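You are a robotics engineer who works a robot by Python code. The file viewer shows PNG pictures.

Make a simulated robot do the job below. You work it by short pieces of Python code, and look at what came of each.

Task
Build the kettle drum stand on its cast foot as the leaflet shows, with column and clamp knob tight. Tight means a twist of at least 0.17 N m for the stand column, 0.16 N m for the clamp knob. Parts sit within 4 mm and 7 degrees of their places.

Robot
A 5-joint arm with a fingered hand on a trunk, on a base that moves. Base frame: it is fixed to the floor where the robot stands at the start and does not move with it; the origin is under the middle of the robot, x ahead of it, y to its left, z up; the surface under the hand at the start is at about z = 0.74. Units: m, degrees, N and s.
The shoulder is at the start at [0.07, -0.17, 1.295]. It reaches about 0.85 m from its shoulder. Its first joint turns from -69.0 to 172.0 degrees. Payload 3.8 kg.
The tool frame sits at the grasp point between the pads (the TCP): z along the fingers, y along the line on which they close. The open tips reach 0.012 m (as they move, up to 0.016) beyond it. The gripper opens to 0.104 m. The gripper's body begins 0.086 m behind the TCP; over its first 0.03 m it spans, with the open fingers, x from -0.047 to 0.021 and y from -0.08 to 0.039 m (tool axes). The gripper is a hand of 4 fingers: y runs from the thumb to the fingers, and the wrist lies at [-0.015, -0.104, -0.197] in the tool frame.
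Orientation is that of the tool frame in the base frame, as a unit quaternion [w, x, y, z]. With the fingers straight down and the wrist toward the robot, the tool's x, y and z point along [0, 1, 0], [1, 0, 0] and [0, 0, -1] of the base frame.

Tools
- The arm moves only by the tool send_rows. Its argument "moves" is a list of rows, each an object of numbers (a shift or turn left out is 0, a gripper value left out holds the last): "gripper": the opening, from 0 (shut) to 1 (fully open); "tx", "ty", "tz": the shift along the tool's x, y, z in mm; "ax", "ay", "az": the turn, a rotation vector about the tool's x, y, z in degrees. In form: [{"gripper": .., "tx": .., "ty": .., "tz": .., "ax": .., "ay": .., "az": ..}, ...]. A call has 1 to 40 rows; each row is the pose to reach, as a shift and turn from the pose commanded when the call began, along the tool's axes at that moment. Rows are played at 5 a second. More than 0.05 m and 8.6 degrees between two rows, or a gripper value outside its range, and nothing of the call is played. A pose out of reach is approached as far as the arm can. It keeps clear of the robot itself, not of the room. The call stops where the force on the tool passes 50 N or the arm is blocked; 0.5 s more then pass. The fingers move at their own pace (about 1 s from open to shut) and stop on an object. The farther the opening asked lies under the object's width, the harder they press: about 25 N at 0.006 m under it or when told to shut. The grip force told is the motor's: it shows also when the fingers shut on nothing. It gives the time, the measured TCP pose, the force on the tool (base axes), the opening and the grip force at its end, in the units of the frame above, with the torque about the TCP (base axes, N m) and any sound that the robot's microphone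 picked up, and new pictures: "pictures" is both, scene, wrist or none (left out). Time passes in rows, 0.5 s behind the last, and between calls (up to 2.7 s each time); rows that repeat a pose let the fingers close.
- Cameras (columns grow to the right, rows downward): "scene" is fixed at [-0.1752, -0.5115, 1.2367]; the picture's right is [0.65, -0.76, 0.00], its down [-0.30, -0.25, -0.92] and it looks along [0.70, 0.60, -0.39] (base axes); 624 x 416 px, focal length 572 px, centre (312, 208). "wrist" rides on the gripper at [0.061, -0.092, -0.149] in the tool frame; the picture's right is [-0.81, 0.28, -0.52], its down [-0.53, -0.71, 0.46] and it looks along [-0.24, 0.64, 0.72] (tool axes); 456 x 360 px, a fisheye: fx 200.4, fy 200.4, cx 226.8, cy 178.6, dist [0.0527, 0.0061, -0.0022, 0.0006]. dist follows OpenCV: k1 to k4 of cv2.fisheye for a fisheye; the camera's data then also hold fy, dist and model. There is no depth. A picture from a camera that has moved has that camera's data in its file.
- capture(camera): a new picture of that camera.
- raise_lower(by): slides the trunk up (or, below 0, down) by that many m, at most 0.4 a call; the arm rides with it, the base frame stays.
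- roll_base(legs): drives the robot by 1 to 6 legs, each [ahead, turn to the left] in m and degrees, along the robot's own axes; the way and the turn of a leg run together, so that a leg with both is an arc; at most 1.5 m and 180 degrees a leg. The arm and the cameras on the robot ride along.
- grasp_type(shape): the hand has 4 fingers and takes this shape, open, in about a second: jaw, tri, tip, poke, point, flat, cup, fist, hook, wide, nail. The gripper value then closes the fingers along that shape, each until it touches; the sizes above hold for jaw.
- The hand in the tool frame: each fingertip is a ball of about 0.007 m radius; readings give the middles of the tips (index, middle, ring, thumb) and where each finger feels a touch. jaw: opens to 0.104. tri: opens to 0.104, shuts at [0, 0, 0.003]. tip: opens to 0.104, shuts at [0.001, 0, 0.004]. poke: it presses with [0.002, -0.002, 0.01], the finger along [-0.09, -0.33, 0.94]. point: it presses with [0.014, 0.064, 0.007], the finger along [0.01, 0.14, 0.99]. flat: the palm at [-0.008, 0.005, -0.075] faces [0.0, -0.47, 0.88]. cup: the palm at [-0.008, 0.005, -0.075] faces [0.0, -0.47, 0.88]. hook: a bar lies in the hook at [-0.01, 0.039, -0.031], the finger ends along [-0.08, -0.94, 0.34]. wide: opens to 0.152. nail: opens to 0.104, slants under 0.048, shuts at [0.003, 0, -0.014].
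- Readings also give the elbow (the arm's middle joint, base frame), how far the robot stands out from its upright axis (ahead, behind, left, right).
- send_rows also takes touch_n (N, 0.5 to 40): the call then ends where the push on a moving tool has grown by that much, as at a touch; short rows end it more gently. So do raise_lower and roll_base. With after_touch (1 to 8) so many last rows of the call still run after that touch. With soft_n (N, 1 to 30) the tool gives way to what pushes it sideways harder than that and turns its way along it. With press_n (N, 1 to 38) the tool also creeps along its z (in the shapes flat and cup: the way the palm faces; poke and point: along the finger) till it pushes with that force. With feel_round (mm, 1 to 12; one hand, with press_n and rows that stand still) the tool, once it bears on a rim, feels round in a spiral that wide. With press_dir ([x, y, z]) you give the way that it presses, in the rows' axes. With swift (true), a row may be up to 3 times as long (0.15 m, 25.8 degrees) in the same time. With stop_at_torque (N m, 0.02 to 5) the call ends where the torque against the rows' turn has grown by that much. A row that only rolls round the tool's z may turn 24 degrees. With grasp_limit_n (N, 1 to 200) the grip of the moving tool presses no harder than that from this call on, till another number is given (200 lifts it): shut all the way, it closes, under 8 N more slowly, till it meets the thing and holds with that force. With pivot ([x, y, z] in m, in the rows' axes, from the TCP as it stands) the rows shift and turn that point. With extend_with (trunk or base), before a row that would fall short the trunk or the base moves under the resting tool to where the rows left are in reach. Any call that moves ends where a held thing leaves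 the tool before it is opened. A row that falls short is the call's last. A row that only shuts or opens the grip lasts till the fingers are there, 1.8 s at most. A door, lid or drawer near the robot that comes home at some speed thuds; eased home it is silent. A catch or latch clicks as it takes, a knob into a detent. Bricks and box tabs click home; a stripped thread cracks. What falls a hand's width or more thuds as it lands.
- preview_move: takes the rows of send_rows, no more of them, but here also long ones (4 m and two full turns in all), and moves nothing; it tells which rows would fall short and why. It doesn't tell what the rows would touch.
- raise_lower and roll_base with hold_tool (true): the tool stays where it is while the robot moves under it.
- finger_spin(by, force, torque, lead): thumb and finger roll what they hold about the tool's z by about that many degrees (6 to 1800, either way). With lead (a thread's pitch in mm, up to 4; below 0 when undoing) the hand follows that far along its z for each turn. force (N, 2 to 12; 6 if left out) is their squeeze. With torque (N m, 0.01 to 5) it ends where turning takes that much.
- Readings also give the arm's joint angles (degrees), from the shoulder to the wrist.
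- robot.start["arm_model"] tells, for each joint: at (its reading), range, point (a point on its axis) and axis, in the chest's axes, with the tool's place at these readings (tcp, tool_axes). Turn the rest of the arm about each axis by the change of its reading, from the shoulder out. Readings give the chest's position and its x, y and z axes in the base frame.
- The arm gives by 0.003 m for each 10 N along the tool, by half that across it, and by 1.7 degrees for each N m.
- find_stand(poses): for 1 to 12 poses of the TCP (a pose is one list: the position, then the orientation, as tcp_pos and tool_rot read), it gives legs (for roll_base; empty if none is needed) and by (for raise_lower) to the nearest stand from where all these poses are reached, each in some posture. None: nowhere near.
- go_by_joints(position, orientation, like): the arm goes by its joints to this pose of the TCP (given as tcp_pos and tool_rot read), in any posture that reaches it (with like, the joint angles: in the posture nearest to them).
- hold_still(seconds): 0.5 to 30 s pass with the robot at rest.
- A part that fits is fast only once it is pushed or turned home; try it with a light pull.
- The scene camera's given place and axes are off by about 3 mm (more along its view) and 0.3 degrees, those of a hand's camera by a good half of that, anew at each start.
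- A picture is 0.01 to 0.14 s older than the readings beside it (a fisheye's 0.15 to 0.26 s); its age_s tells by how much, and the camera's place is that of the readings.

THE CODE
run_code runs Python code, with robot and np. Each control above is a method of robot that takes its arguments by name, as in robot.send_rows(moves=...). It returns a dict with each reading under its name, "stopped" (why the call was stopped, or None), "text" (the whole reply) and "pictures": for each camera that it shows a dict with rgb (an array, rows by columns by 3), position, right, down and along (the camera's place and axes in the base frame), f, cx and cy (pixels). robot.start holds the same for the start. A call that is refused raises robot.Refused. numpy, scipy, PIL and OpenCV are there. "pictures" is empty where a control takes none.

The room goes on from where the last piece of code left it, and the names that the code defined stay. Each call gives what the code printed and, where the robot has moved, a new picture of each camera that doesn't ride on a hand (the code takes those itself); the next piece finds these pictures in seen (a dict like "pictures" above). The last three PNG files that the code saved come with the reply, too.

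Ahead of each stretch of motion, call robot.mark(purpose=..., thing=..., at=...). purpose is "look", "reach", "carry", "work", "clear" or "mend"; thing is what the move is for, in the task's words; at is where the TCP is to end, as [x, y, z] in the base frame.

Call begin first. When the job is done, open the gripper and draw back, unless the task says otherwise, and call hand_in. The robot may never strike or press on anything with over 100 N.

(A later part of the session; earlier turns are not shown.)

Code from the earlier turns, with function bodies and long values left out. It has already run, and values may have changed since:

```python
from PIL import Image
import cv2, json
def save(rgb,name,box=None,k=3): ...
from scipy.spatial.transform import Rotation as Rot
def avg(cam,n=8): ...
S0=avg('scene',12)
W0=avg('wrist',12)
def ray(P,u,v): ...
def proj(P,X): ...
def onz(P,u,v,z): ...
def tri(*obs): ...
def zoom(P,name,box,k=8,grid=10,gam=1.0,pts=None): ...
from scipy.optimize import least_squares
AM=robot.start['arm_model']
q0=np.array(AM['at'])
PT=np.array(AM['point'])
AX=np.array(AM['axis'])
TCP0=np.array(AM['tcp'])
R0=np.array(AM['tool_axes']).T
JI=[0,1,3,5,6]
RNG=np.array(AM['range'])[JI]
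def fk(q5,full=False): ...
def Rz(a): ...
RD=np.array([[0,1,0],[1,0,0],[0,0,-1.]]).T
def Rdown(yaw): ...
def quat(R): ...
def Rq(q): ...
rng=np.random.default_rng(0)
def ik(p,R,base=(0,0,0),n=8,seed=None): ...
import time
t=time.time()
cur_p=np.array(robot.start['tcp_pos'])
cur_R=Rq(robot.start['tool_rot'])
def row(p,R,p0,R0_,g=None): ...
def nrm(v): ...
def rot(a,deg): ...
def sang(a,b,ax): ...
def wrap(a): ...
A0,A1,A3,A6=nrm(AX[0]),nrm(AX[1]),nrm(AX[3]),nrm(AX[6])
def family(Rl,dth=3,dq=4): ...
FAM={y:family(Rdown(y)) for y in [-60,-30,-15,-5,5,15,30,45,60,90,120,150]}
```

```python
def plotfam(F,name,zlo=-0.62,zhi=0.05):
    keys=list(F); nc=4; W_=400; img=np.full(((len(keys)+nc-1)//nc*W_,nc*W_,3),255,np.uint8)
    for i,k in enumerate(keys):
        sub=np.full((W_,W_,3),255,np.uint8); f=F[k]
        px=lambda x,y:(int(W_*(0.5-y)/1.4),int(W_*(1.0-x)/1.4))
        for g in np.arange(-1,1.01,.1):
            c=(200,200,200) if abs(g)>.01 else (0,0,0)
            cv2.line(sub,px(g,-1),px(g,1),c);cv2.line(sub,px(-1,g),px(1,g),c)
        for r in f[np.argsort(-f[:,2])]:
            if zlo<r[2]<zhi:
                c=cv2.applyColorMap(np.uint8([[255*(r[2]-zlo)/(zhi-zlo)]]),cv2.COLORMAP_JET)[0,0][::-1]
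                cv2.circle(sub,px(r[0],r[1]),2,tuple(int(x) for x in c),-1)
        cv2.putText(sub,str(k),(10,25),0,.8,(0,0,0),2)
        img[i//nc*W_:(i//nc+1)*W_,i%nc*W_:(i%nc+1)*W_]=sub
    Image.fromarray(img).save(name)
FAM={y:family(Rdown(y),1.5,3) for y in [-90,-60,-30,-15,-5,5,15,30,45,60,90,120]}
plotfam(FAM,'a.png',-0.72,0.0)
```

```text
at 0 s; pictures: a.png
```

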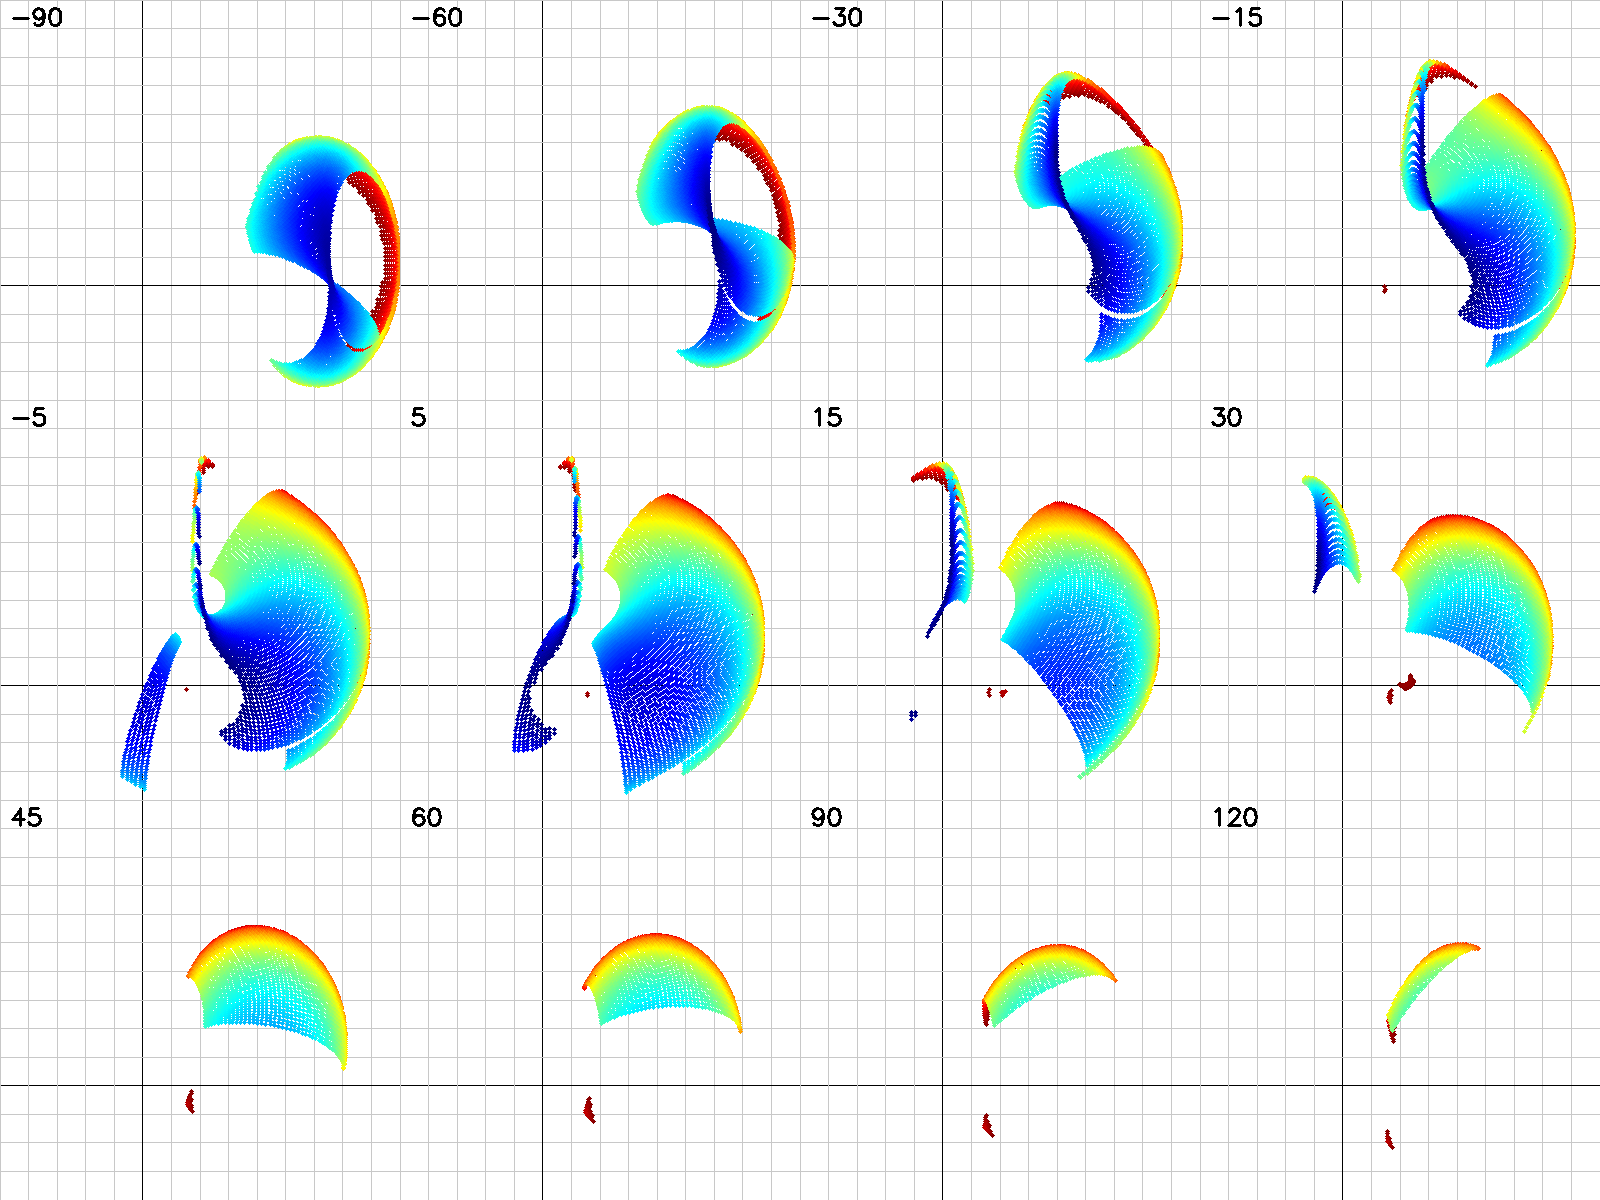

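```python
def pv(rows): 
    t=robot.preview_move(moves=rows)['text']; return t.split('\nfingertips')[0]
for dz in [-0.2,-0.12,-0.08,-0.05,-0.03,0.03,0.05,0.08,0.12,0.2]:
    print(dz,pv([row(cur_p+[0,0,dz],cur_R,cur_p,cur_R)]))
for d in [(0,-.1,0),(0,-.2,0),(-.1,-.1,0),(-.1,-.1,-.1),(-.2,-.2,-.2),(-.2,-.2,0)]:
    s=ik(cur_p+d,cur_R,seed=[-53,140,114,-24,140,129],n=0)
    print(d,np.round(s,1),pv([row(cur_p+d,cur_R,cur_p,cur_R)]))
print(robot.preview_move(moves=[row(cur_p+[0,-.1,0],cur_R,cur_p,cur_R)]))
```

```text
-0.2 would fall short: row 1 (row 1: joint 2 at its end (1 is at the shoulder); short by 0.196 m and 0.0 degrees; the last pose is in reach with the trunk moved by -0.2 m; with extend_with the robot looks for a place from which the rows are in reach)
-0.12 would fall short: row 1 (row 1: joint 2 at its end (1 is at the shoulder); short by 0.116 m and 0.0 degrees; no clear posture reaches the last pose from here; with extend_with the robot looks for a place from which the rows are in reach)
-0.08 would fall short: row 1 (row 1: joint 2 at its end (1 is at the shoulder); short by 0.076 m and 0.0 degrees; no clear posture reaches the last pose from here; with extend_with the robot looks for a place from which the rows are in reach)
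-0.05 would fall short: row 1 (row 1: joint 2 at its end (1 is at the shoulder); short by 0.046 m and 0.0 degrees; the last pose is in reach with the trunk moved by -0.05 m; with extend_with the robot looks for a place from which the rows are in reach)
-0.03 would fall short: row 1 (row 1: joint 2 at its end (1 is at the shoulder); short by 0.026 m and 0.0 degrees; no clear posture reaches the last pose from here; it does with the base 0.1 m ahead and 0.0 to the left; with extend_with the robot looks for a place from which the rows are in reach)
0.03 would fall short: row 1 (row 1: joint 2 at its end (1 is at the shoulder); short by 0.027 m and 0.0 degrees; no clear posture reaches the last pose from here; it does with the tool turned by [-21.0, -21.0, 0.0] degrees about the base axes; with extend_with the robot looks for a place from which the rows are in reach)
0.05 would fall short: row 1 (row 1: joint 2 at its end (1 is at the shoulder); short by 0.047 m and 0.0 degrees; the last pose is in reach with the trunk moved by 0.05 m; with extend_with the robot looks for a place from which the rows are in reach)
0.08 would fall short: row 1 (row 1: joint 2 at its end (1 is at the shoulder); short by 0.077 m and 0.0 degrees; no clear posture reaches the last pose from here; it does with the tool turned by [21.0, 21.0, 0.0] degrees about the base axes; with extend_with the robot looks for a place from which the rows are in reach)
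0.12 would fall short: row 1 (row 1: joint 2 at its end (1 is at the shoulder); short by 0.117 m and 0.0 degrees; no clear posture reaches the last pose from here; it does with the base 0.1 m ahead and 0.0 to the left and the trunk moved by 0.15; it does with the tool turned by [30.0, 0.0, 0.0] degrees about the base axes; with extend_with the robot looks for a place from which the rows are in reach)
0.2 would fall short: row 1 (row 1: joint 2 at its end (1 is at the shoulder); short by 0.197 m and 0.0 degrees; no clear posture reaches the last pose from here; with extend_with the robot looks for a place from which the rows are in reach)
(0, -0.1, 0) [[-53.  129.5 101.9 -12.  129.4 131.1]] would fall short: row 1 (row 1: the arm can't take that pose from this posture; short by 0.07 m and 0.0 degrees; no clear posture reaches the last pose from here; with extend_with the robot looks for a place from which the rows are in reach)
(0, -0.2, 0) [[-53.  120.5  85.    4.9 120.4 130.6]] would fall short: row 1 (row 1: the arm can't take that pose from this posture; short by 0.17 m and 0.0 degrees; no clear posture reaches the last pose from here; with extend_with the robot looks for a place from which the rows are in reach)
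(-0.1, -0.1, 0) [[-52.9 108.7 113.7 -23.8 108.6 137.1]] would fall short: row 1 (row 1: the arm can't take that pose from this posture; short by 0.13 m and 0.0 degrees; no clear posture reaches the last pose from here; with extend_with the robot looks for a place from which the rows are in reach)
(-0.1, -0.1, -0.1) [[-52.9 108.7 113.7 -23.8 108.6 127.1]] would fall short: row 1 (row 1: the arm can't take that pose from this posture; short by 0.141 m and 1.0 degrees; no clear posture reaches the last pose from here; it does with the tool turned by [21.0, -21.0, 0.0] degrees about the base axes; with extend_with the robot looks for a place from which the rows are in reach)
(-0.2, -0.2, -0.2) [[-52.9  80.8  95.1  -5.2  80.7 126.4]] would fall short: row 1 (row 1: the arm can't take that pose from this posture; short by 0.322 m and 0.0 degrees; no clear posture reaches the last pose from here; with extend_with the robot looks for a place from which the rows are in reach)
(-0.2, -0.2, 0) [[-52.9  80.8  95.1  -5.2  80.7 146.4]] would fall short: row 1 (row 1: the arm can't take that pose from this posture; short by 0.272 m and 0.0 degrees; no clear posture reaches the last pose from here; with extend_with the robot looks for a place from which the rows are in reach)
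{'stopped': None, 'text': "would fall short: row 1 (row 1: the arm can't take that pose from this posture; short by 0.07 m and 0.0 degrees; no clear posture reaches the last pose from here; with extend_with the robot looks for a place from which the rows are in reach)\nfingertips at the last pose, as now bent (base frame): [[0.579, -0.388, 0.98], [0.58, -0.405, 0.979], [0.58, -0.422, 0.983], [0.462, -0.394, 0.981]]", 'would fall short': "row 1 (row 1: the arm can't take that pose from this posture; short by 0.07 m and 0.0 degrees; no clear posture reaches the last pose from here; with extend_with the robot looks for a place from which the rows are in reach)", 'fingertips at the last pose, as now bent (base frame)': [[0.579, -0.388, 0.98], [0.58, -0.405, 0.979], [0.58, -0.422, 0.983], [0.462, -0.394, 0.981]], 'pictures': {}}
at 0 s; pictures: scene
```

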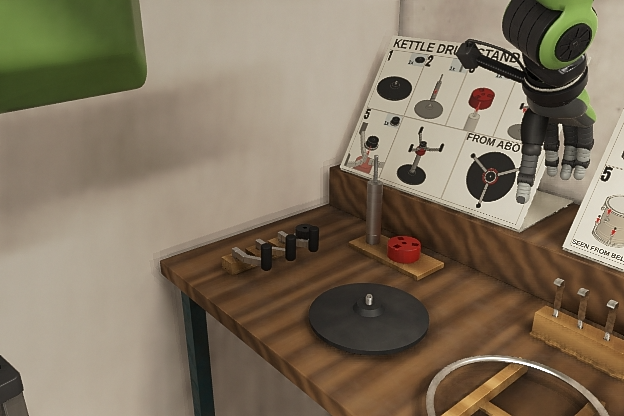

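```python
WT=R0.T@(PT[5]-TCP0); print('wrist in tool',WT, 'a6 tool',R0.T@A6)
S_=PT[1]; LF=np.linalg.norm((PT[5]-PT[3])-A3*((PT[5]-PT[3])@A3)); print(LF,(PT[3]-S_)@A3,(PT[5]-S_)@A3,(PT[3]-S_)@A1,np.linalg.norm(PT[3]-S_))
def vrot(a,ang,v):
    a=np.broadcast_to(a,np.broadcast_shapes(np.shape(a),np.shape(v),ang.shape+(3,)));v=np.broadcast_to(v,a.shape)
    c=np.cos(ang)[...,None];s=np.sin(ang)[...,None]
    return v*c+np.cross(a,v)*s+a*(a*v).sum(-1,keepdims=True)*(1-c)
def vang(a,b,ax):
    return np.arctan2((np.cross(a,b)*ax).sum(-1),(a*b).sum(-1)-(a*ax).sum(-1)*(b*ax).sum(-1))
TH=np.radians(np.arange(0.13,360.2,0.5))
def aik(p,R,base=(0,0,0),lim=True):
    Rb=Rz(base[2]); pl=Rb.T@(np.array(p,float)-[base[0],base[1],0]); Rl=Rb.T@R
    a6=Rl@R0.T@A6; Wp=pl+Rl@WT; out=[]
    n=vrot(a6,TH,Rl@R0.T@A3)
    for sg in(1,-1):
        a1=np.cross(n,A0);a1=sg*a1/np.linalg.norm(a1,axis=1,keepdims=True)
        d0=vang(A1,a1,A0); d1=vang(vrot(A0,d0,A3),n,a1)
        T=lambda v:vrot(a1,d1,vrot(A0,d0,v))
        E=T(PT[3]-S_); off=(PT[5]-S_)@A3
        wz=(off-n[:,0]*(Wp[0]-S_[0])-n[:,1]*(Wp[1]-S_[1]))/n[:,2]
        Wv=np.stack([np.full_like(wz,Wp[0]-S_[0]),np.full_like(wz,Wp[1]-S_[1]),wz],1)
        d=Wv-E; d=d-n*(d*n).sum(1,keepdims=True); e=np.linalg.norm(d,axis=1)-LF
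        for i in np.where((e[:-1]*e[1:]<0)&(np.abs(e[:-1]-e[1:])<0.3))[0]:
            d3=vang(T(PT[5]-PT[3])[i],d[i],n[i]); d35=vang(T(A6)[i],a6,n[i])
            x=np.r_[wrap(q0[0]+np.degrees(d0[i])-50)+50,wrap(q0[1]+np.degrees(d1[i])-60)+60,wrap(q0[3]+np.degrees(d3)),wrap(q0[5]+np.degrees(d35-d3)),wrap(q0[6]-np.degrees(TH[i])),Wp[2]-wz[i]-S_[2]]
            if lim and not(np.all(x[:5]>RNG[:,0]-1)and np.all(x[:5]<RNG[:,1]+1) and x[5]<1.5):continue
            out.append(x)
    return out
np.set_printoptions(suppress=True,linewidth=200)
print(aik([0.5206,-0.2939,0.9828],Rdown(0.5)))
def scan(p,yaws,P,Rf=Rdown,Hs=range(-20,101,5)):
    for y in yaws:
        o={'out':[],'down':[]}
        for H in Hs:
            for x in aik(p,Rf(y),(P[0],P[1],H)):
                if x[2]>12: o['out' if x[0]<-5 and x[1]>25 else 'down'].append((H,x))
        s=''
        for k in o:
            if o[k]:
                H,x=o[k][len(o[k])//2]; s+=f" | {k} H {o[k][0][0]}..{o[k][-1][0]} @{H}: {x[:5].round(0)} z{x[5]:.2f}"
        print(y,s)
for P in [(0,0),(-0.1,-0.06)]:
    print('F',P); scan((0.432,-0.105,0.93),range(-90,211,15),P)
    print('A2',P); scan((0.47,0.13,0.78),[-11,169],P)
```

```text
wrist in tool [-0.01493944 -0.1045     -0.19719702] a6 tool [-4.02815058e-05  6.01822497e-01  7.98629893e-01]
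0.2850821961388775 -2.2509022454388952e-05 1.5499326878855216e-05 -0.02964132801355031 0.34088691673339416
[array([-52.54556858, 145.96119998, 114.23750562, -23.68656337, 145.57      ,   1.29004625])]
F (0, 0)
-90  | out H 45..45 @45: [ -17.   26.  106. -116.  137.] z1.47
-75  | out H 50..50 @50: [ -26.   30.  109. -107.  133.] z1.48
-60  | out H 50..55 @55: [-36.  34. 113. -98. 131.] z1.48
-45  | out H 45..65 @55: [-45.  43. 124. -95. 127.] z1.43
-30  | out H 40..60 @50: [-49.  53. 134. -92. 119.] z1.38
-15  | out H 30..45 @40: [-41.  53. 140. -88.  95.] z1.35
0  | out H 25..35 @30: [-31.  35. 132. -74.  56.] z1.38 | down H 15..20 @20: [-18.  19. 133. -81.  32.] z1.36
15  | out H 30..35 @35: [-52.  76. 138. -61.  92.] z1.34 | down H -20..-5 @-10: [ -3. -18. 111. -75. -31.] z1.39
30  | out H 15..40 @30: [-53.  90. 137. -47.  90.] z1.32
45  | out H 10..45 @30: [-54.  90. 130. -31.  78.] z1.34
60  | out H 10..50 @30: [-56.  94. 125. -17.  70.] z1.35
75  | out H 15..55 @35: [-60.  91. 116.  -3.  57.] z1.38 | down H 15..15 @15: [  6. 148. 111.  57. 118.] z0.87
90  | out H 15..65 @40: [-64.  91. 108.   9.  47.] z1.40 | down H 15..25 @20: [  8. 145. 100.  74. 111.] z0.83
105  | out H 15..40 @25: [-56. 121. 114.  19.  53.] z1.30 | down H 20..35 @30: [ 10. 144.  80.  99. 108.] z0.74
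120  | out H 20..35 @30: [-63. 121. 108.  27.  40.] z1.33 | down H 20..35 @30: [  8. 143.  84. 102.  95.] z0.77
135  | out H 20..30 @25: [-61. 135. 107.  37.  35.] z1.29 | down H 25..35 @30: [  4. 144.  85. 107.  80.] z0.79
150  | out H 25..25 @25: [-65. 143. 103.  42.  25.] z1.30 | down H -20..30 @30: [ -1. 147.  83. 114.  65.] z0.79
165  | down H -10..-10 @-10: [  41.  -14.   29. -107. -162.] z1.47
180 
195 
210 
A2 (0, 0)
-11  | out H 65..100 @85: [-43.  43. 111. -82. 123.] z1.33
169  | out H 50..55 @55: [-10. 146.  80. 105.  65.] z0.69
F (-0.1, -0.06)
-90 
-75  | out H 50..50 @50: [  -6.   31.   96. -111.  123.] z1.45
-60  | out H 50..55 @55: [-15.  33.  94. -96. 119.] z1.50
-45  | out H 45..55 @50: [ -17.   38.  111. -101.  104.] z1.42
-30  | out H 40..60 @50: [-23.  40. 113. -89.  97.] z1.43
-15  | out H 35..75 @55: [-34.  46. 109. -70.  98.] z1.46 | down H -10..-10 @-10: [ 135.  -20.   14. -113.   24.] z0.67
0  | out H 35..55 @45: [-24.  38. 107. -61.  68.] z1.46 | down H 25..30 @30: [ -7.  22. 114. -76.  39.] z1.40
15  | out H 30..50 @40: [-64. 119. 125. -52. 140.] z1.33 | down H 5..5 @5: [ 11.  -7.  85. -59. -11.] z1.45
30  | out H 25..55 @40: [-55. 104. 123. -39. 112.] z1.33 | down H -10..-5 @-5: [  24.  -20.  107. -100.  -32.] z1.25
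45  | out H 20..55 @40: [-53.  99. 118. -25.  95.] z1.34
60  | out H 20..60 @40: [-53.  99. 112. -10.  83.] z1.34
75  | out H 25..65 @45: [-56.  94. 103.   4.  69.] z1.37
90  | out H 25..75 @50: [-59.  92.  95.  18.  58.] z1.39 | down H 30..35 @35: [ -3. 148.  62.  95. 118.] z0.72
105  | out H 30..95 @60: [-65.  84.  83.  32.  45.] z1.42 | down H 40..40 @40: [ -5. 145.  53. 108. 108.] z0.71
120  | out H 30..50 @40: [ -7. 143.  58. 110.  94.] z0.75
135  | out H 30..45 @35: [-57. 132.  91.  52.  43.] z1.25
150  | out H 30..35 @35: [-20. 147.  67. 111.  59.] z0.84
165 
180 
195 
210 
A2 (-0.1, -0.06)
-11  | out H 70..100 @85: [-19.  38.  73. -62. 106.] z1.41 | down H 60..65 @65: [ -2.  36. 107. -97.  80.] z1.22
169  | out H 60..65 @60: [-59. 135.  71.  73.  37.] z1.06
at 0 s; pictures: none, as the robot has not moved
```

```python
def marg(x): return min((x[:5]-RNG[:,0]).min(),(RNG[:,1]-x[:5]).min())
def jac(q):
    p,R=fk(q);J=np.zeros((6,5))
    for i in range(5):
        d=np.zeros(5);d[i]=0.01;p2,R2=fk(q+d)
        J[:3,i]=(p2-p)*1000/0.01;J[3:,i]=np.degrees(Rot.from_matrix(R2@R.T).as_rotvec())/0.01
    return J
def cons(q):
    u=np.linalg.svd(jac(q))[0][:,-1]; return u/np.linalg.norm(u[:3])*np.sign(u[2])
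def show(p,yaws,base):
    for y in yaws:
        for x in aik(p,Rdown(y),base):
            if x[5]>0.95: print('  yaw',y,x[:5].round(0),'chest %.3f'%x[5],'marg %.0f'%marg(x),cons(x[:5]).round(2))
for base in [(-0.106,-0.044,45),(-0.1,-0.05,52)]:
    print(base)
    print('C');show((0.6385,0.032,0.86),range(20,121,15),base)
    print('B');show((0.626,-0.044,0.77),range(20,121,15),base)
    print('K');show((0.586,0.156,0.755),range(20,121,15),base)
    print('F');show((0.432,-0.105,0.9),range(-40,141,15),base)
P=(-0.1,-0.05)
for n,p in dict(A1=(0.41,0.15,0.775),A2=(0.465,0.14,0.775),A3=(0.52,0.13,0.775)).items():
    print(n)
    for H in range(55,96,5):
        for y in(-11,169):
            for x in aik(p,Rdown(y),(P[0],P[1],H)):
                if x[5]>.9: print('  H',H,'yaw',y,x[:5].round(0),'chest %.3f'%x[5],'marg %.0f'%marg(x))
```

```text
(-0.106, -0.044, 45)
C
  yaw 35 [-59. 134.  80.   2. 143.] chest 1.166 marg 7 [-0.58  0.28  0.76 -4.08  3.71 -3.39]
  yaw 50 [-50. 131.  76.  18. 127.] chest 1.104 marg 16 [-0.79  0.22  0.57 -3.48  1.68 -2.37]
  yaw 65 [-44. 131.  69.  37. 116.] chest 1.031 marg 16 [-0.91  0.26  0.33 -3.64  0.21 -2.23]
B
  yaw 35 [-57. 121.  83.   0. 130.] chest 1.109 marg 9 [-0.58  0.23  0.78 -2.14  2.69 -1.85]
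  yaw 50 [-51. 119.  79.  15. 115.] chest 1.075 marg 15 [-0.72  0.25  0.65 -2.31  1.2  -1.47]
  yaw 65 [-48. 119.  72.  31. 103.] chest 1.037 marg 18 [-0.8   0.32  0.51 -2.8   0.23 -1.55]
  yaw 80 [-45. 121.  63.  51.  95.] chest 0.976 marg 21 [-0.86  0.4   0.32 -3.35 -0.56 -1.74]
K
  yaw 20 [ 32.  15.  40. -37.  21.] chest 1.328 marg 38 [-0.36 -0.88  0.31 11.25 -0.58  7.21]
F
  yaw -40 [ -15.   38.  115. -101.   95.] chest 1.359 marg 14 [-0.34 -0.78  0.52  7.44 -0.35  0.73]
  yaw -25 [-20.  40. 114. -86.  87.] chest 1.382 marg 29 [-0.18 -0.79  0.59  8.04  1.26  1.14]
  yaw -10 [-24.  40. 109. -69.  77.] chest 1.416 marg 35 [ 0.08 -0.78  0.62  9.08  3.6   1.71]
  yaw 5 [-24.  35.  95. -47.  62.] chest 1.481 marg 42 [ 0.36 -0.81  0.47 10.84  5.76  3.46]
  yaw 20 [-56.  92. 120. -45. 112.] chest 1.333 marg 10 [-0.49 -0.41  0.77  1.84 -0.07  0.92]
  yaw 35 [-53.  85. 114. -30.  93.] chest 1.350 marg 13 [-0.61 -0.31  0.73  1.01 -1.38  0.62]
  yaw 50 [-53.  85. 108. -15.  81.] chest 1.359 marg 13 [-0.59 -0.21  0.78  0.38 -1.13  0.09]
  yaw 65 [-55.  89. 103.  -1.  73.] chest 1.351 marg 11 [-0.57 -0.13  0.81 -0.26 -0.7  -0.3 ]
  yaw 80 [-57.  94.  98.  12.  65.] chest 1.346 marg 9 [-0.56 -0.04  0.83 -0.97 -0.51 -0.56]
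  yaw 95 [-59. 100.  94.  24.  58.] chest 1.333 marg 7 [-0.57  0.02  0.82 -1.66 -0.48 -0.66]
  yaw 110 [-62. 106.  90.  35.  50.] chest 1.319 marg 4 [-0.59  0.07  0.8  -2.27 -0.59 -0.58]
  yaw 125 [-65. 112.  86.  44.  41.] chest 1.313 marg 1 [-0.61  0.09  0.78 -2.74 -0.77 -0.3 ]
(-0.1, -0.05, 52)
C
  yaw 35 [-61. 123.  81.  -3. 138.] chest 1.211 marg 5 [-0.5   0.29  0.82 -2.37  3.4  -2.34]
  yaw 50 [-54. 119.  78.  11. 121.] chest 1.177 marg 12 [-0.68  0.27  0.68 -2.24  1.63 -1.58]
  yaw 65 [-50. 118.  72.  27. 108.] chest 1.137 marg 16 [-0.77  0.33  0.54 -2.68  0.51 -1.56]
  yaw 80 [-47. 120.  64.  45.  99.] chest 1.083 marg 19 [-0.83  0.41  0.37 -3.21 -0.32 -1.74]
B
  yaw 35 [-58. 110.  82.  -3. 124.] chest 1.154 marg 8 [-0.53  0.24  0.81 -1.03  1.84 -1.08]
  yaw 50 [-53. 107.  77.  11. 109.] chest 1.130 marg 13 [-0.64  0.31  0.71 -1.57  0.72 -1.01]
  yaw 65 [-51. 107.  72.  27.  97.] chest 1.109 marg 15 [-0.68  0.39  0.62 -2.2   0.1  -1.22]
  yaw 80 [-50. 109.  64.  43.  87.] chest 1.074 marg 16 [-0.71  0.48  0.51 -2.85 -0.35 -1.44]
  yaw 95 [-50. 113.  55.  61.  79.] chest 1.020 marg 16 [-0.74  0.57  0.36 -3.38 -0.79 -1.53]
K
  yaw 20 [ 42.  19.   6. -15.  24.] chest 1.372 marg 4 [-0.43  0.77  0.47 -7.1  -0.41 -4.15]
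  yaw 50 [-54. 138.  87.   1. 140.] chest 1.037 marg 9 [-0.65  0.12  0.75 -4.42  3.54 -3.37]
  yaw 65 [-46. 135.  84.  17. 125.] chest 0.976 marg 12 [-0.85  0.05  0.52 -3.67  1.44 -2.38]
F
  yaw -40 [-23.  39. 107. -90. 106.] chest 1.422 marg 25 [-0.24 -0.74  0.62  8.15  0.13 -0.16]
  yaw -25 [-28.  43. 109. -79.  99.] chest 1.422 marg 35 [-0.05 -0.74  0.67  8.5   2.    0.12]
  yaw -10 [-34.  46. 109. -66.  92.] chest 1.426 marg 32 [ 0.25 -0.71  0.66  9.04  4.71  0.3 ]
  yaw 5 [-63.  91. 121. -57. 132.] chest 1.351 marg 3 [-0.37 -0.43  0.82  2.48  0.15  0.93]
  yaw 5 [-37.  49. 106. -52.  83.] chest 1.438 marg 29 [ 0.68 -0.6   0.43  9.1   7.96  0.67]
  yaw 20 [-48.  65. 111. -41.  90.] chest 1.401 marg 18 [-0.92 -0.06  0.38 -2.13 -6.66  0.76]
  yaw 35 [-50.  66. 106. -27.  80.] chest 1.409 marg 16 [-0.77 -0.1   0.63 -0.89 -4.5   0.04]
  yaw 50 [-53.  71. 102. -13.  73.] chest 1.408 marg 13 [-0.64 -0.09  0.77 -0.42 -2.77 -0.34]
  yaw 65 [-56.  77.  98.   0.  67.] chest 1.395 marg 10 [-0.55 -0.04  0.84 -0.54 -1.62 -0.59]
  yaw 80 [-58.  83.  94.  12.  60.] chest 1.383 marg 8 [-0.5   0.03  0.87 -1.01 -0.97 -0.75]
  yaw 95 [-61.  90.  91.  24.  53.] chest 1.370 marg 5 [-0.48  0.09  0.87 -1.57 -0.65 -0.8 ]
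  yaw 110 [-64.  96.  87.  34.  46.] chest 1.355 marg 2 [-0.48  0.15  0.87 -2.13 -0.56 -0.7 ]
A1
  H 60 yaw 169 [-56. 137.  86.  60.  39.] chest 1.071 marg 10
  H 65 yaw 169 [-63. 130.  84.  56.  35.] chest 1.127 marg 3
  H 70 yaw -11 [  -9.   38.  118. -105.   89.] chest 1.201 marg 10
  H 75 yaw -11 [-17.  39. 110. -94.  97.] chest 1.262 marg 21
  H 80 yaw -11 [-22.  39. 102. -85. 105.] chest 1.313 marg 30
  H 85 yaw -11 [-26.  39.  95. -78. 111.] chest 1.353 marg 37
  H 90 yaw -11 [-28.  38.  87. -71. 116.] chest 1.386 marg 38
  H 95 yaw -11 [-29.  37.  79. -65. 120.] chest 1.415 marg 37
A2
  H 60 yaw 169 [-59. 135.  72.  72.  37.] chest 1.056 marg 7
  H 65 yaw -11 [ -2.  36. 108. -98.  80.] chest 1.207 marg 17
  H 65 yaw 169 [-65. 129.  70.  68.  33.] chest 1.107 marg 1
  H 70 yaw -11 [ -9.  38. 100. -87.  89.] chest 1.275 marg 28
  H 75 yaw -11 [-14.  38.  91. -78.  96.] chest 1.327 marg 37
  H 80 yaw -11 [-18.  38.  83. -70. 102.] chest 1.369 marg 45
  H 85 yaw -11 [-19.  38.  75. -63. 107.] chest 1.403 marg 47
  H 90 yaw -11 [-21.  37.  66. -56. 111.] chest 1.433 marg 45
  H 95 yaw -11 [-21.  36.  56. -49. 115.] chest 1.460 marg 45
A3
  H 60 yaw -11 [  8.  35. 100. -95.  70.] chest 1.191 marg 20
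  H 60 yaw 169 [-60. 135.  55.  89.  36.] chest 0.996 marg 6
  H 65 yaw -11 [  0.  36.  90. -82.  79.] chest 1.270 marg 33
  H 65 yaw 169 [-66. 128.  55.  83.  32.] chest 1.062 marg -0
  H 70 yaw -11 [ -5.  37.  80. -71.  86.] chest 1.328 marg 44
  H 75 yaw -11 [ -7.  37.  71. -63.  91.] chest 1.372 marg 52
  H 80 yaw -11 [ -9.  37.  61. -55.  96.] chest 1.409 marg 57
  H 85 yaw -11 [ -9.  37.  50. -47. 100.] chest 1.439 marg 48
  H 90 yaw -11 [ -8.  36.  38. -38. 104.] chest 1.464 marg 36
  H 95 yaw -11 [ -4.  36.  21. -27. 105.] chest 1.479 marg 19
at 0 s; pictures: none, as the robot has not moved
```

```python
LOG=[]
def st(r,pr=True):
    global cur
    cur=r; LOG.append({k:v for k,v in r.items() if k!='pictures'})
    if pr:
        R=Rq(r['tool_rot']); 
        print('t',r['time'],'stop',r['stopped'],'| tcp',r['tcp_pos'],'yaw %.1f'%np.degrees(np.arctan2(R[1,1],R[0,1])),'zaxis',R[:,2].round(3),'| F',r['contact_force'],'T',r['wrist_torque'],'| w',r['grip_width'],r['gripper_force'],'| q',r['joint angles'],'chest',r['chest position'])
        ex={k:v for k,v in r.items() if k not in robot.start and k!='text'}
        if ex: print('   ',ex)
    return r
robot.mark(purpose='reach',thing='stand column',at=[0.6385,0.032,0.858])
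r=st(robot.roll_base(legs=[[-0.115,48]])); print(r['text'])
W1=avg('wrist',10); S1=avg('scene',10)
zoom(W1,'a.png',(0,0,456,360),3,grid=20,gam=.8)
```

```text
t 2.6 stop None | tcp [0.4711, 0.128, 0.9833] yaw 46.0 zaxis [ 0.  0. -1.] | F [1.0, 0.2, -0.5] T [0.05, 0.0, -0.01] | w 0.1038 0.1 | q [-53.0, 146.2, 0.0, 114.1, 0.0, -24.1, 146.2] chest [-0.101, -0.0433, 1.2947]
time: 2.6
tcp_pos: [0.4711, 0.128, 0.9833]
tool_rot: [0.0, 0.375, 0.927, 0.0]
contact_force: [1.0, 0.2, -0.5]
wrist_torque: [0.05, 0.0, -0.01]
grip_width: 0.1038
gripper_force: 0.1
shape: jaw
fingertips: [[0.0064, 0.0581, 0.003], [-0.0111, 0.0592, 0.0038], [-0.0282, 0.059, -0.0001], [0.0002, -0.0595, 0.0015]]
joint angles: [-53.0, 146.2, 0.0, 114.1, 0.0, -24.1, 146.2]
elbow: [0.3739, -0.0666, 1.442]
trunk travel left (down, up): [-0.747, 0.193]
robot x, y, heading: [-0.1046, -0.0428, 45.8]
stands out: [0.598, 0.272, 0.309, 0.431]
chest position: [-0.101, -0.0433, 1.2947]
chest axes: [[0.694, 0.7199, -0.0001], [-0.7199, 0.694, 0.0007], [0.0006, -0.0004, 1.0]]
at 3 s; pictures: scene, a.png
```

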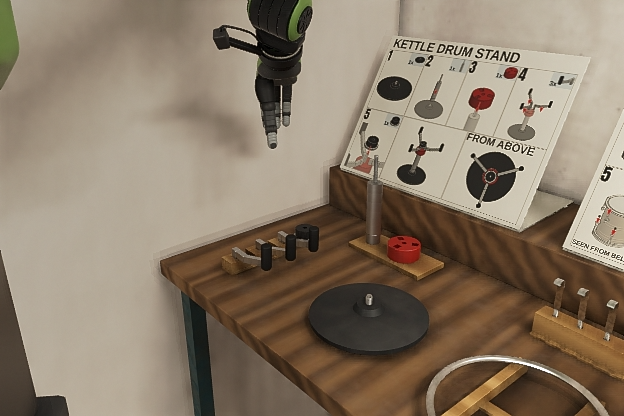

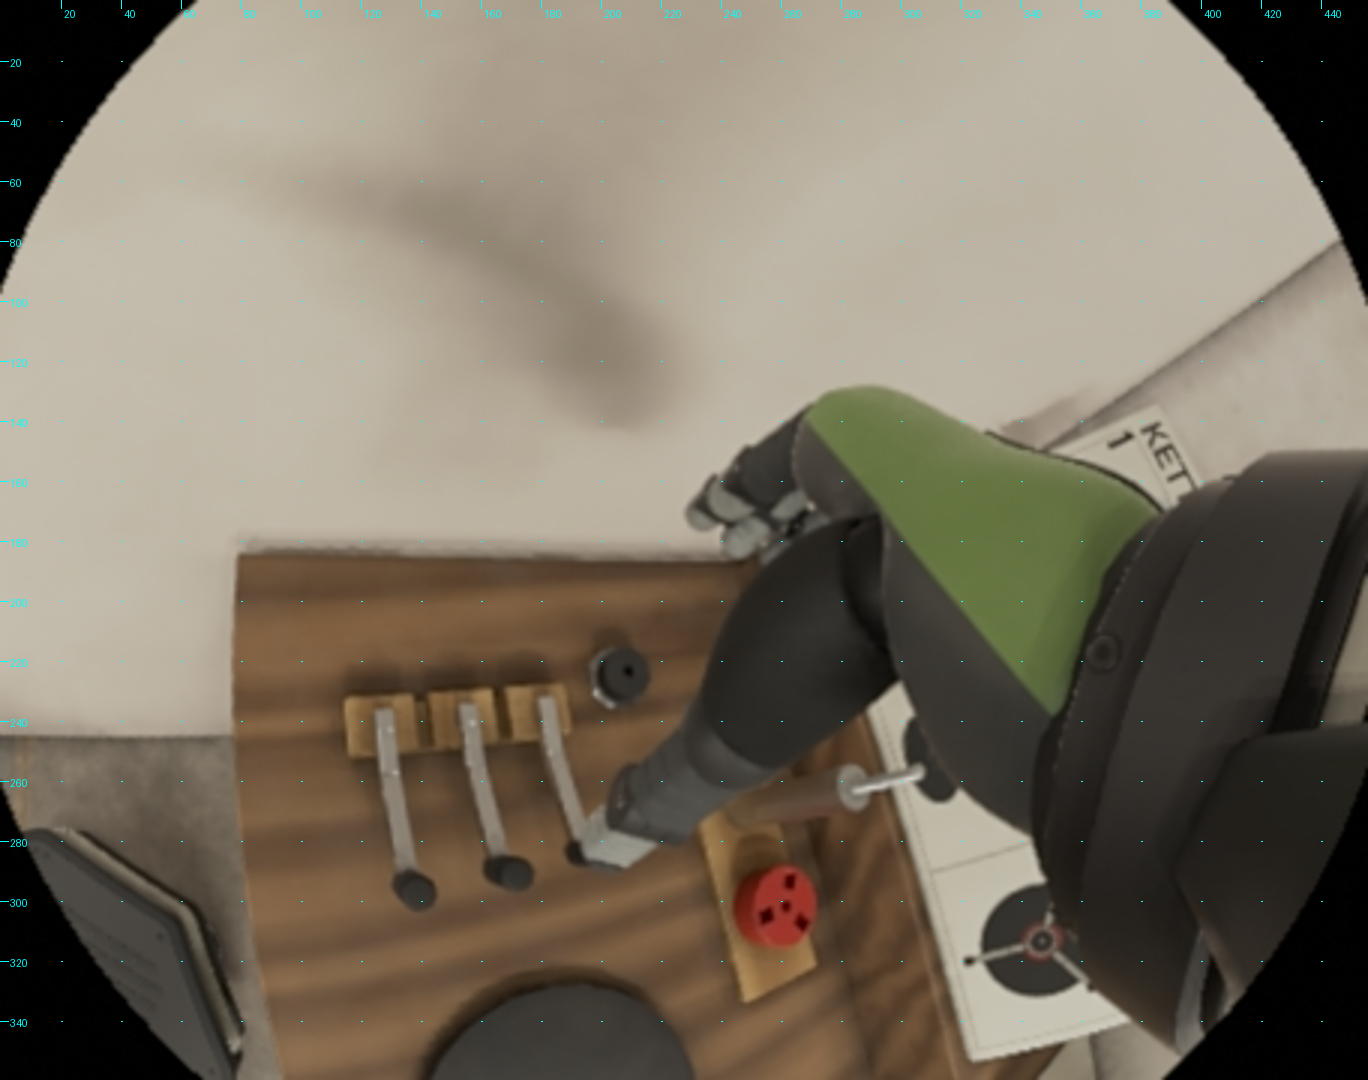

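```python
print('wall-floor',[onz(W1,u,245,0).round(3) for u in(2,40,75)])
print('table left edge',[onz(W1,u,v,.743).round(3) for u,v in((79,184),(160,186),(245,186.5))])
def base_of(r):
    a=r['chest axes'][0]; c=r['chest position']; return (c[0]-0.0005*a[0],c[1]-0.0005*a[1],np.degrees(np.arctan2(a[1],a[0])))
b=base_of(cur)
for z in(0.1,0.2,0.3):
    print(z,[ (Rz(-b[2])@(onz(W1,u,v,z)-[b[0],b[1],0]))[:2].round(3) for u,v in((10,277),(22,277),(62,304),(80,345),(78,356))])
zoom(W1,'a.png',(105,205,225,310),10,gam=.8)
zoom(W1,'b.png',(225,240,325,340),10,gam=.8)
zoom(S1,'c.png',(495,65,590,150),12,grid=0)
```

```text
wall-floor [array([-0.151,  0.389,  0.   ]), array([0.058, 0.358, 0.   ]), array([0.24 , 0.326, 0.   ])]
table left edge [array([0.345, 0.296, 0.743]), array([0.512, 0.269, 0.743]), array([0.749, 0.232, 0.743])]
0.1 [array([0.201, 0.17 ]), array([0.235, 0.122]), array([ 0.236, -0.092]), array([ 0.111, -0.237]), array([ 0.06 , -0.248])]
0.2 [array([0.223, 0.131]), array([0.254, 0.088]), array([ 0.255, -0.105]), array([ 0.142, -0.236]), array([ 0.096, -0.246])]
0.3 [array([0.245, 0.092]), array([0.273, 0.053]), array([ 0.274, -0.119]), array([ 0.173, -0.236]), array([ 0.132, -0.245])]
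at 3 s; pictures: a.png, b.png, c.png
```

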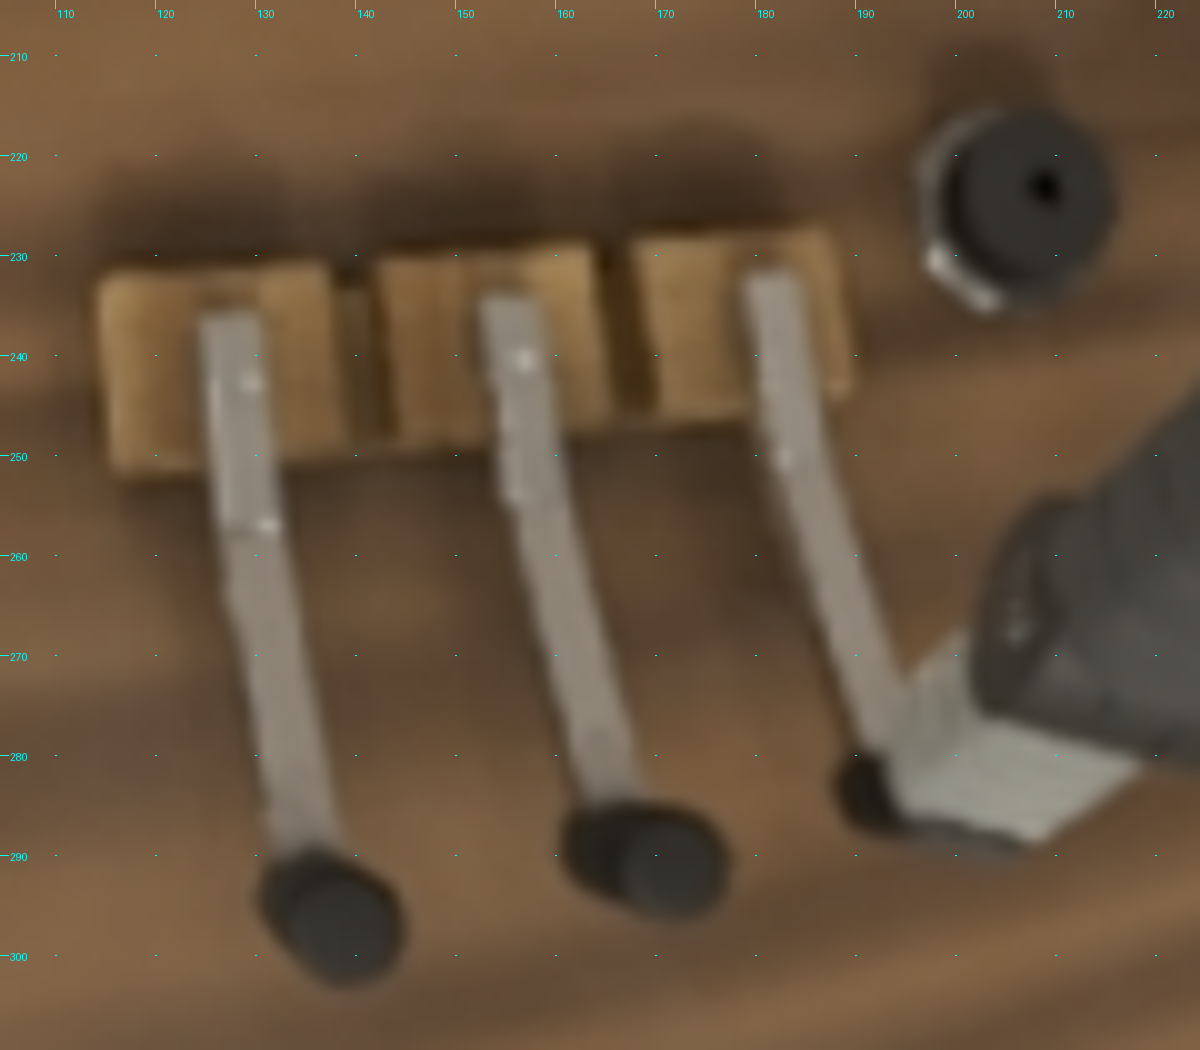

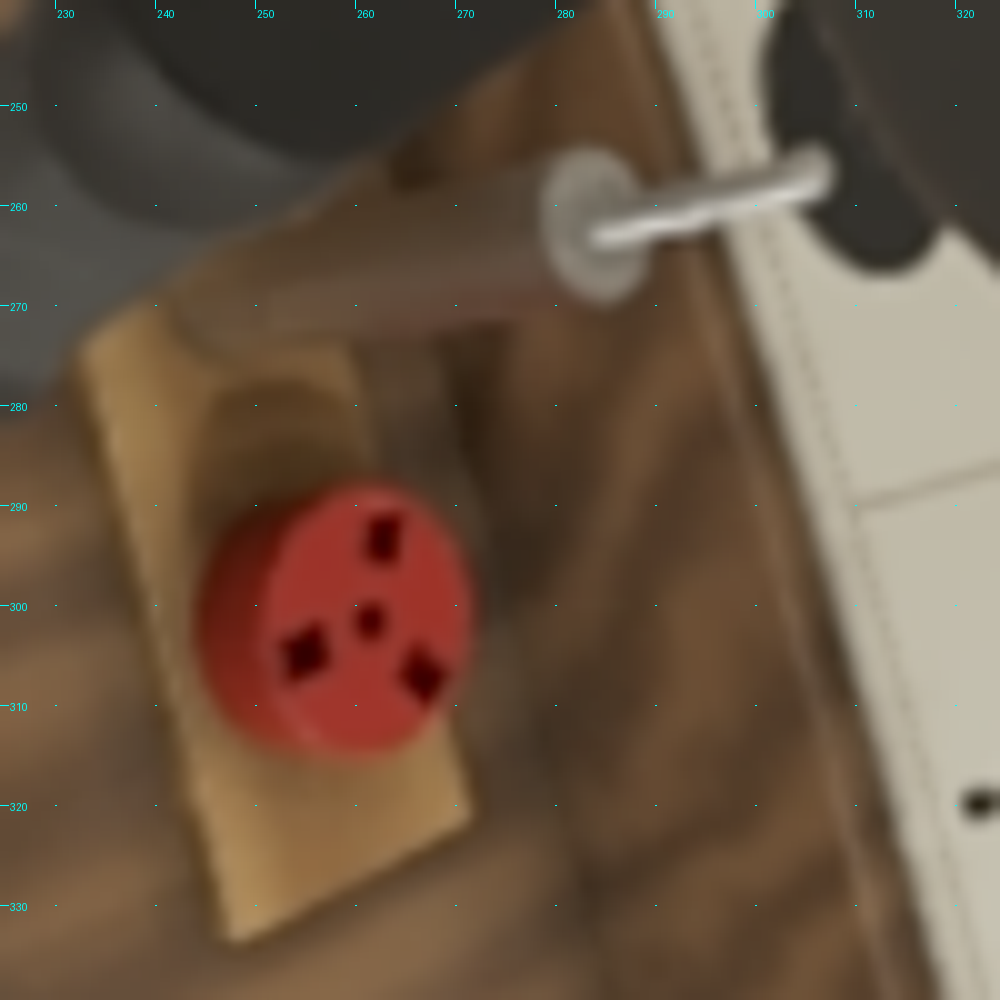

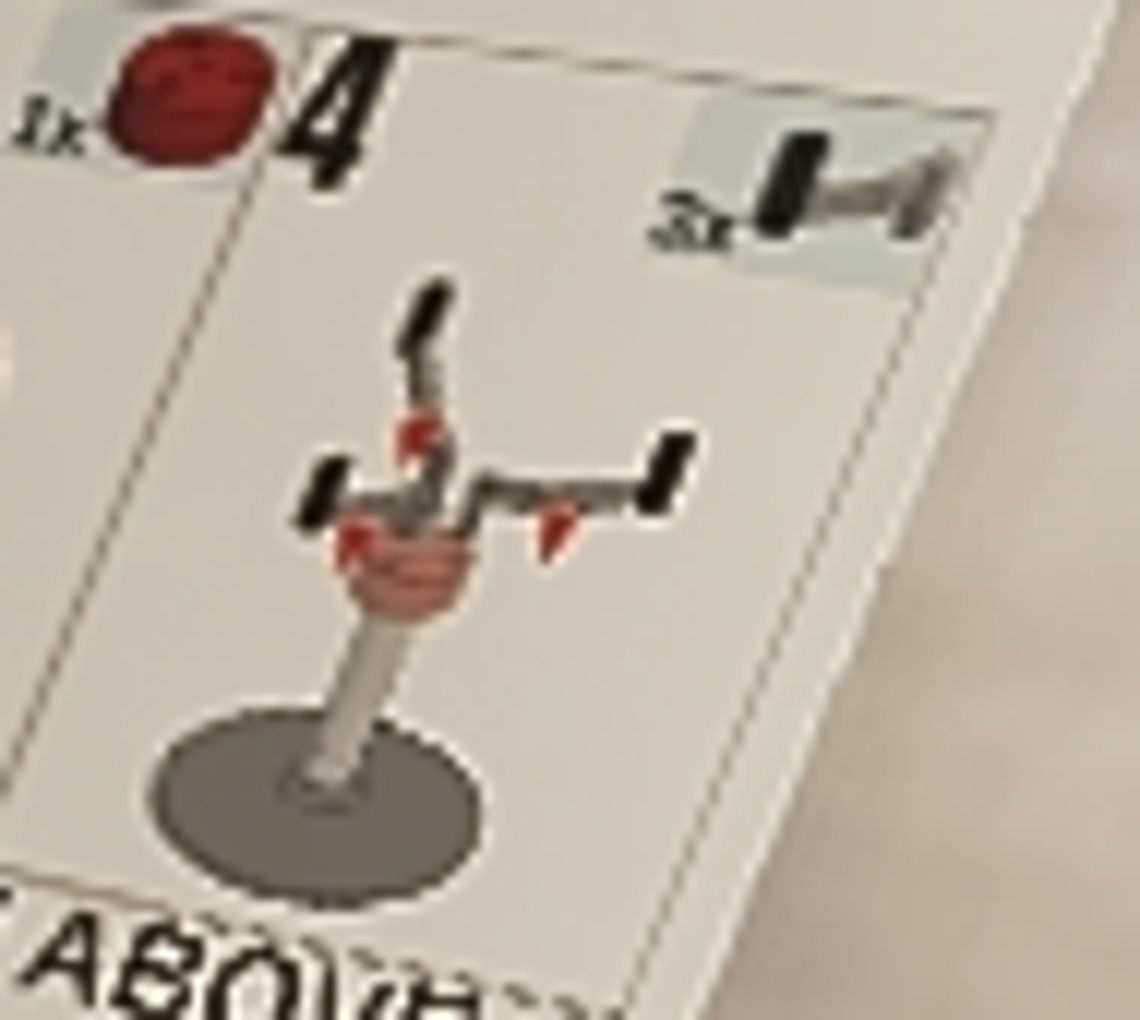

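```python
VIEW={'S':S0,'W0':W0,'W1':W1}
OBS={
'stud':{'S':(368.7,295.3),'W0':(40.6,236.7)},
'coltip':{'S':(375.5,155.3),'W0':(59.7,57.3),'W1':(305.6,256.6)},
'colsh':{'S':(374.7,182.3),'W0':(60,81.2),'W1':(283.9,262)},
'hub':{'S':(403.7,242.4),'W0':(84.3,138.3),'W1':(261.4,301.6)},
'h1':{'S':(400.3,237.8),'W0':(82.8,131.3),'W1':(262.7,293.3)},
'h2':{'S':(414.8,243.9),'W0':(93.3,140.7),'W1':(266.7,306.8)},
'h3':{'S':(396.5,245.8),'W0':(77,143.7),'W1':(255,304.7)},
'knob':{'S':(304.4,226.9),'W0':(11.6,108.9),'W1':(209,223.1)},
'bc1':{'S':(417,275.6),'W0':(91.5,177.3),'W1':(247.6,333.9)},
'bc2':{'S':(443.7,262.5),'W0':(116.3,155.7),'W1':(271.8,321.2)},
'bc3':{'S':(348,241.7),'W0':(43.2,126.3),'W1':(232.2,274.2)},
'r1':{'S':(266,245.5),'W1':(139.2,297.3)},
'r2':{'S':(290.5,236.5),'W1':(171.8,290.8)},
'e1':{'S':(233.8,246.9),'W1':(127.3,235.6)},
'e2':{'S':(257.6,238.6),'W1':(155.3,233.8)},
'e3':{'S':(279.9,230.8),'W1':(181.4,231.5)},
'k1':{'S':(245.5,255.2),'W1':(129.5,257.6)},
'blk':{'S':(221,256.5),'W1':(114.2,231.7)},
'tc':{'S':(160.3,260),'W1':(79,184)},
}
CAL={'S':np.zeros(6),'W':np.zeros(6)}
def corr(P,c=None):
    if c is None: c=CAL['W' if P.get('model')=='fisheye' else 'S']
    M=np.stack([P['right'],P['down'],P['along']],1); Q=dict(P)
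    Q['position']=np.array(P['position'])+M@c[:3]/1000; M2=M@Rot.from_rotvec(np.radians(c[3:])).as_matrix()
    Q['right'],Q['down'],Q['along']=M2.T; return Q
def ba(pr=True,extra=None):
    names=list(OBS); X0=np.array([tri(*[(VIEW[v],*uv) for v,uv in OBS[n].items()])[0] for n in names])*1000
    def f(x):
        cs,cw=x[:6],x[6:12]; X=x[12:].reshape(-1,3)/1000
        V={k:corr(P,cw if P.get('model')=='fisheye' else cs) for k,P in VIEW.items()}
        r=[cs/[3,3,5,.3,.3,.3],cw/[1.8,1.8,2.5,.2,.2,.2]]
        for n,p in zip(names,X):
            for v,uv in OBS[n].items(): r.append((proj(V[v],p)-uv)/0.3)
        if extra: r+=extra(V,dict(zip(names,X)))
        return np.concatenate(r)
    s=least_squares(f,np.r_[np.zeros(12),X0.ravel()],loss='soft_l1')
    CAL['S']=s.x[:6];CAL['W']=s.x[6:12]; X=dict(zip(names,s.x[12:].reshape(-1,3)/1000))
    cov=np.linalg.inv(s.jac.T@s.jac); sd=np.sqrt(np.diag(cov))
    if pr:
        print(CAL['S'].round(2),CAL['W'].round(2),'sd',sd[:12].round(2))
        for i,n in enumerate(names): print(n,(X[n]*1000).round(1),sd[12+3*i:15+3*i].round(1),{v:(proj(corr(VIEW[v]),X[n])-uv).round(1).tolist() for v,uv in OBS[n].items()})
    return X
X=ba()
```

```text
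[ 2.29  0.59 -1.91  0.04 -0.21  0.24] [-0.21  0.2  -0.83 -0.06  0.07  0.03] sd [2.76 2.63 2.53 0.16 0.18 0.16 1.56 1.58 2.47 0.17 0.16 0.11]
stud [ 431.7 -104.1  784.8] [2.3 1.4 3.1] {'S': [0.1, 0.1], 'W0': [-0.1, -0.0]}
coltip [638.   32.3 922.3] [3.3 1.9 2.7] {'S': [0.3, 0.2], 'W0': [-0.2, -0.2], 'W1': [0.0, -0.0]}
colsh [637.9  32.2 871.8] [3.3 1.9 2.9] {'S': [0.0, -0.2], 'W0': [0.0, 0.2], 'W1': [-0.0, -0.1]}
hub [626.4 -42.8 778. ] [3.4 1.8 3.3] {'S': [-0.0, -0.0], 'W0': [0.0, 0.1], 'W1': [0.1, -0.1]}
h1 [637.7 -28.3 778.4] [3.5 1.8 3.3] {'S': [-0.1, -0.0], 'W0': [0.1, 0.1], 'W1': [0.0, -0.0]}
h2 [634.3 -60.7 777.6] [3.4 1.8 3.3] {'S': [-0.2, 0.0], 'W0': [0.1, -0.0], 'W1': [0.1, 0.0]}
h3 [607.4 -40.  777.8] [3.3 1.7 3.3] {'S': [0.1, -0.1], 'W0': [0.0, 0.0], 'W1': [-0.2, -0.0]}
knob [586.6 158.4 762.4] [3.4 2.3 3.5] {'S': [0.0, 0.1], 'W0': [-0.1, -0.2], 'W1': [-0.0, 0.1]}
bc1 [ 579.2 -100.2  751.3] [3.2 1.7 3.4] {'S': [-0.1, 0.3], 'W0': [-0.0, -0.6], 'W1': [0.2, 0.3]}
bc2 [ 651.2 -111.4  751. ] [3.6 1.8 3.4] {'S': [-0.1, -0.1], 'W0': [0.3, -0.1], 'W1': [-0.2, 0.1]}
bc3 [588.2  41.5 771.1] [3.3 2.1 4. ] {'S': [4.9, -2.0], 'W0': [-0.0, 5.0], 'W1': [-0.5, -0.4]}
r1 [397.   72.7 823.5] [2.2 1.6 3. ] {'S': [0.3, -0.0], 'W1': [-0.2, -0.1]}
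r2 [446.   65.2 823.5] [2.4 1.6 3. ] {'S': [0.0, -0.0], 'W1': [-0.0, -0.0]}
e1 [413.1 170.5 782.7] [2.4 2.  3.4] {'S': [-0.0, 0.0], 'W1': [0.0, 0.0]}
e2 [462.2 162.1 782.8] [2.7 2.1 3.4] {'S': [-0.3, 0.0], 'W1': [0.3, 0.1]}
e3 [511.9 154.1 782.6] [3.1 2.1 3.4] {'S': [-0.4, 0.1], 'W1': [0.3, 0.1]}
k1 [406.8 134.2 781.2] [2.3 1.9 3.3] {'S': [0.1, -0.0], 'W1': [-0.1, -0.0]}
blk [394.6 185.1 766.3] [2.4 2.1 3.5] {'S': [-0.2, -0.0], 'W1': [0.1, 0.1]}
tc [344.7 296.5 741.4] [2.3 2.7 3.8] {'S': [0.0, 0.0], 'W1': [-0.0, -0.0]}
at 3 s; pictures: none, as the robot has not moved
```

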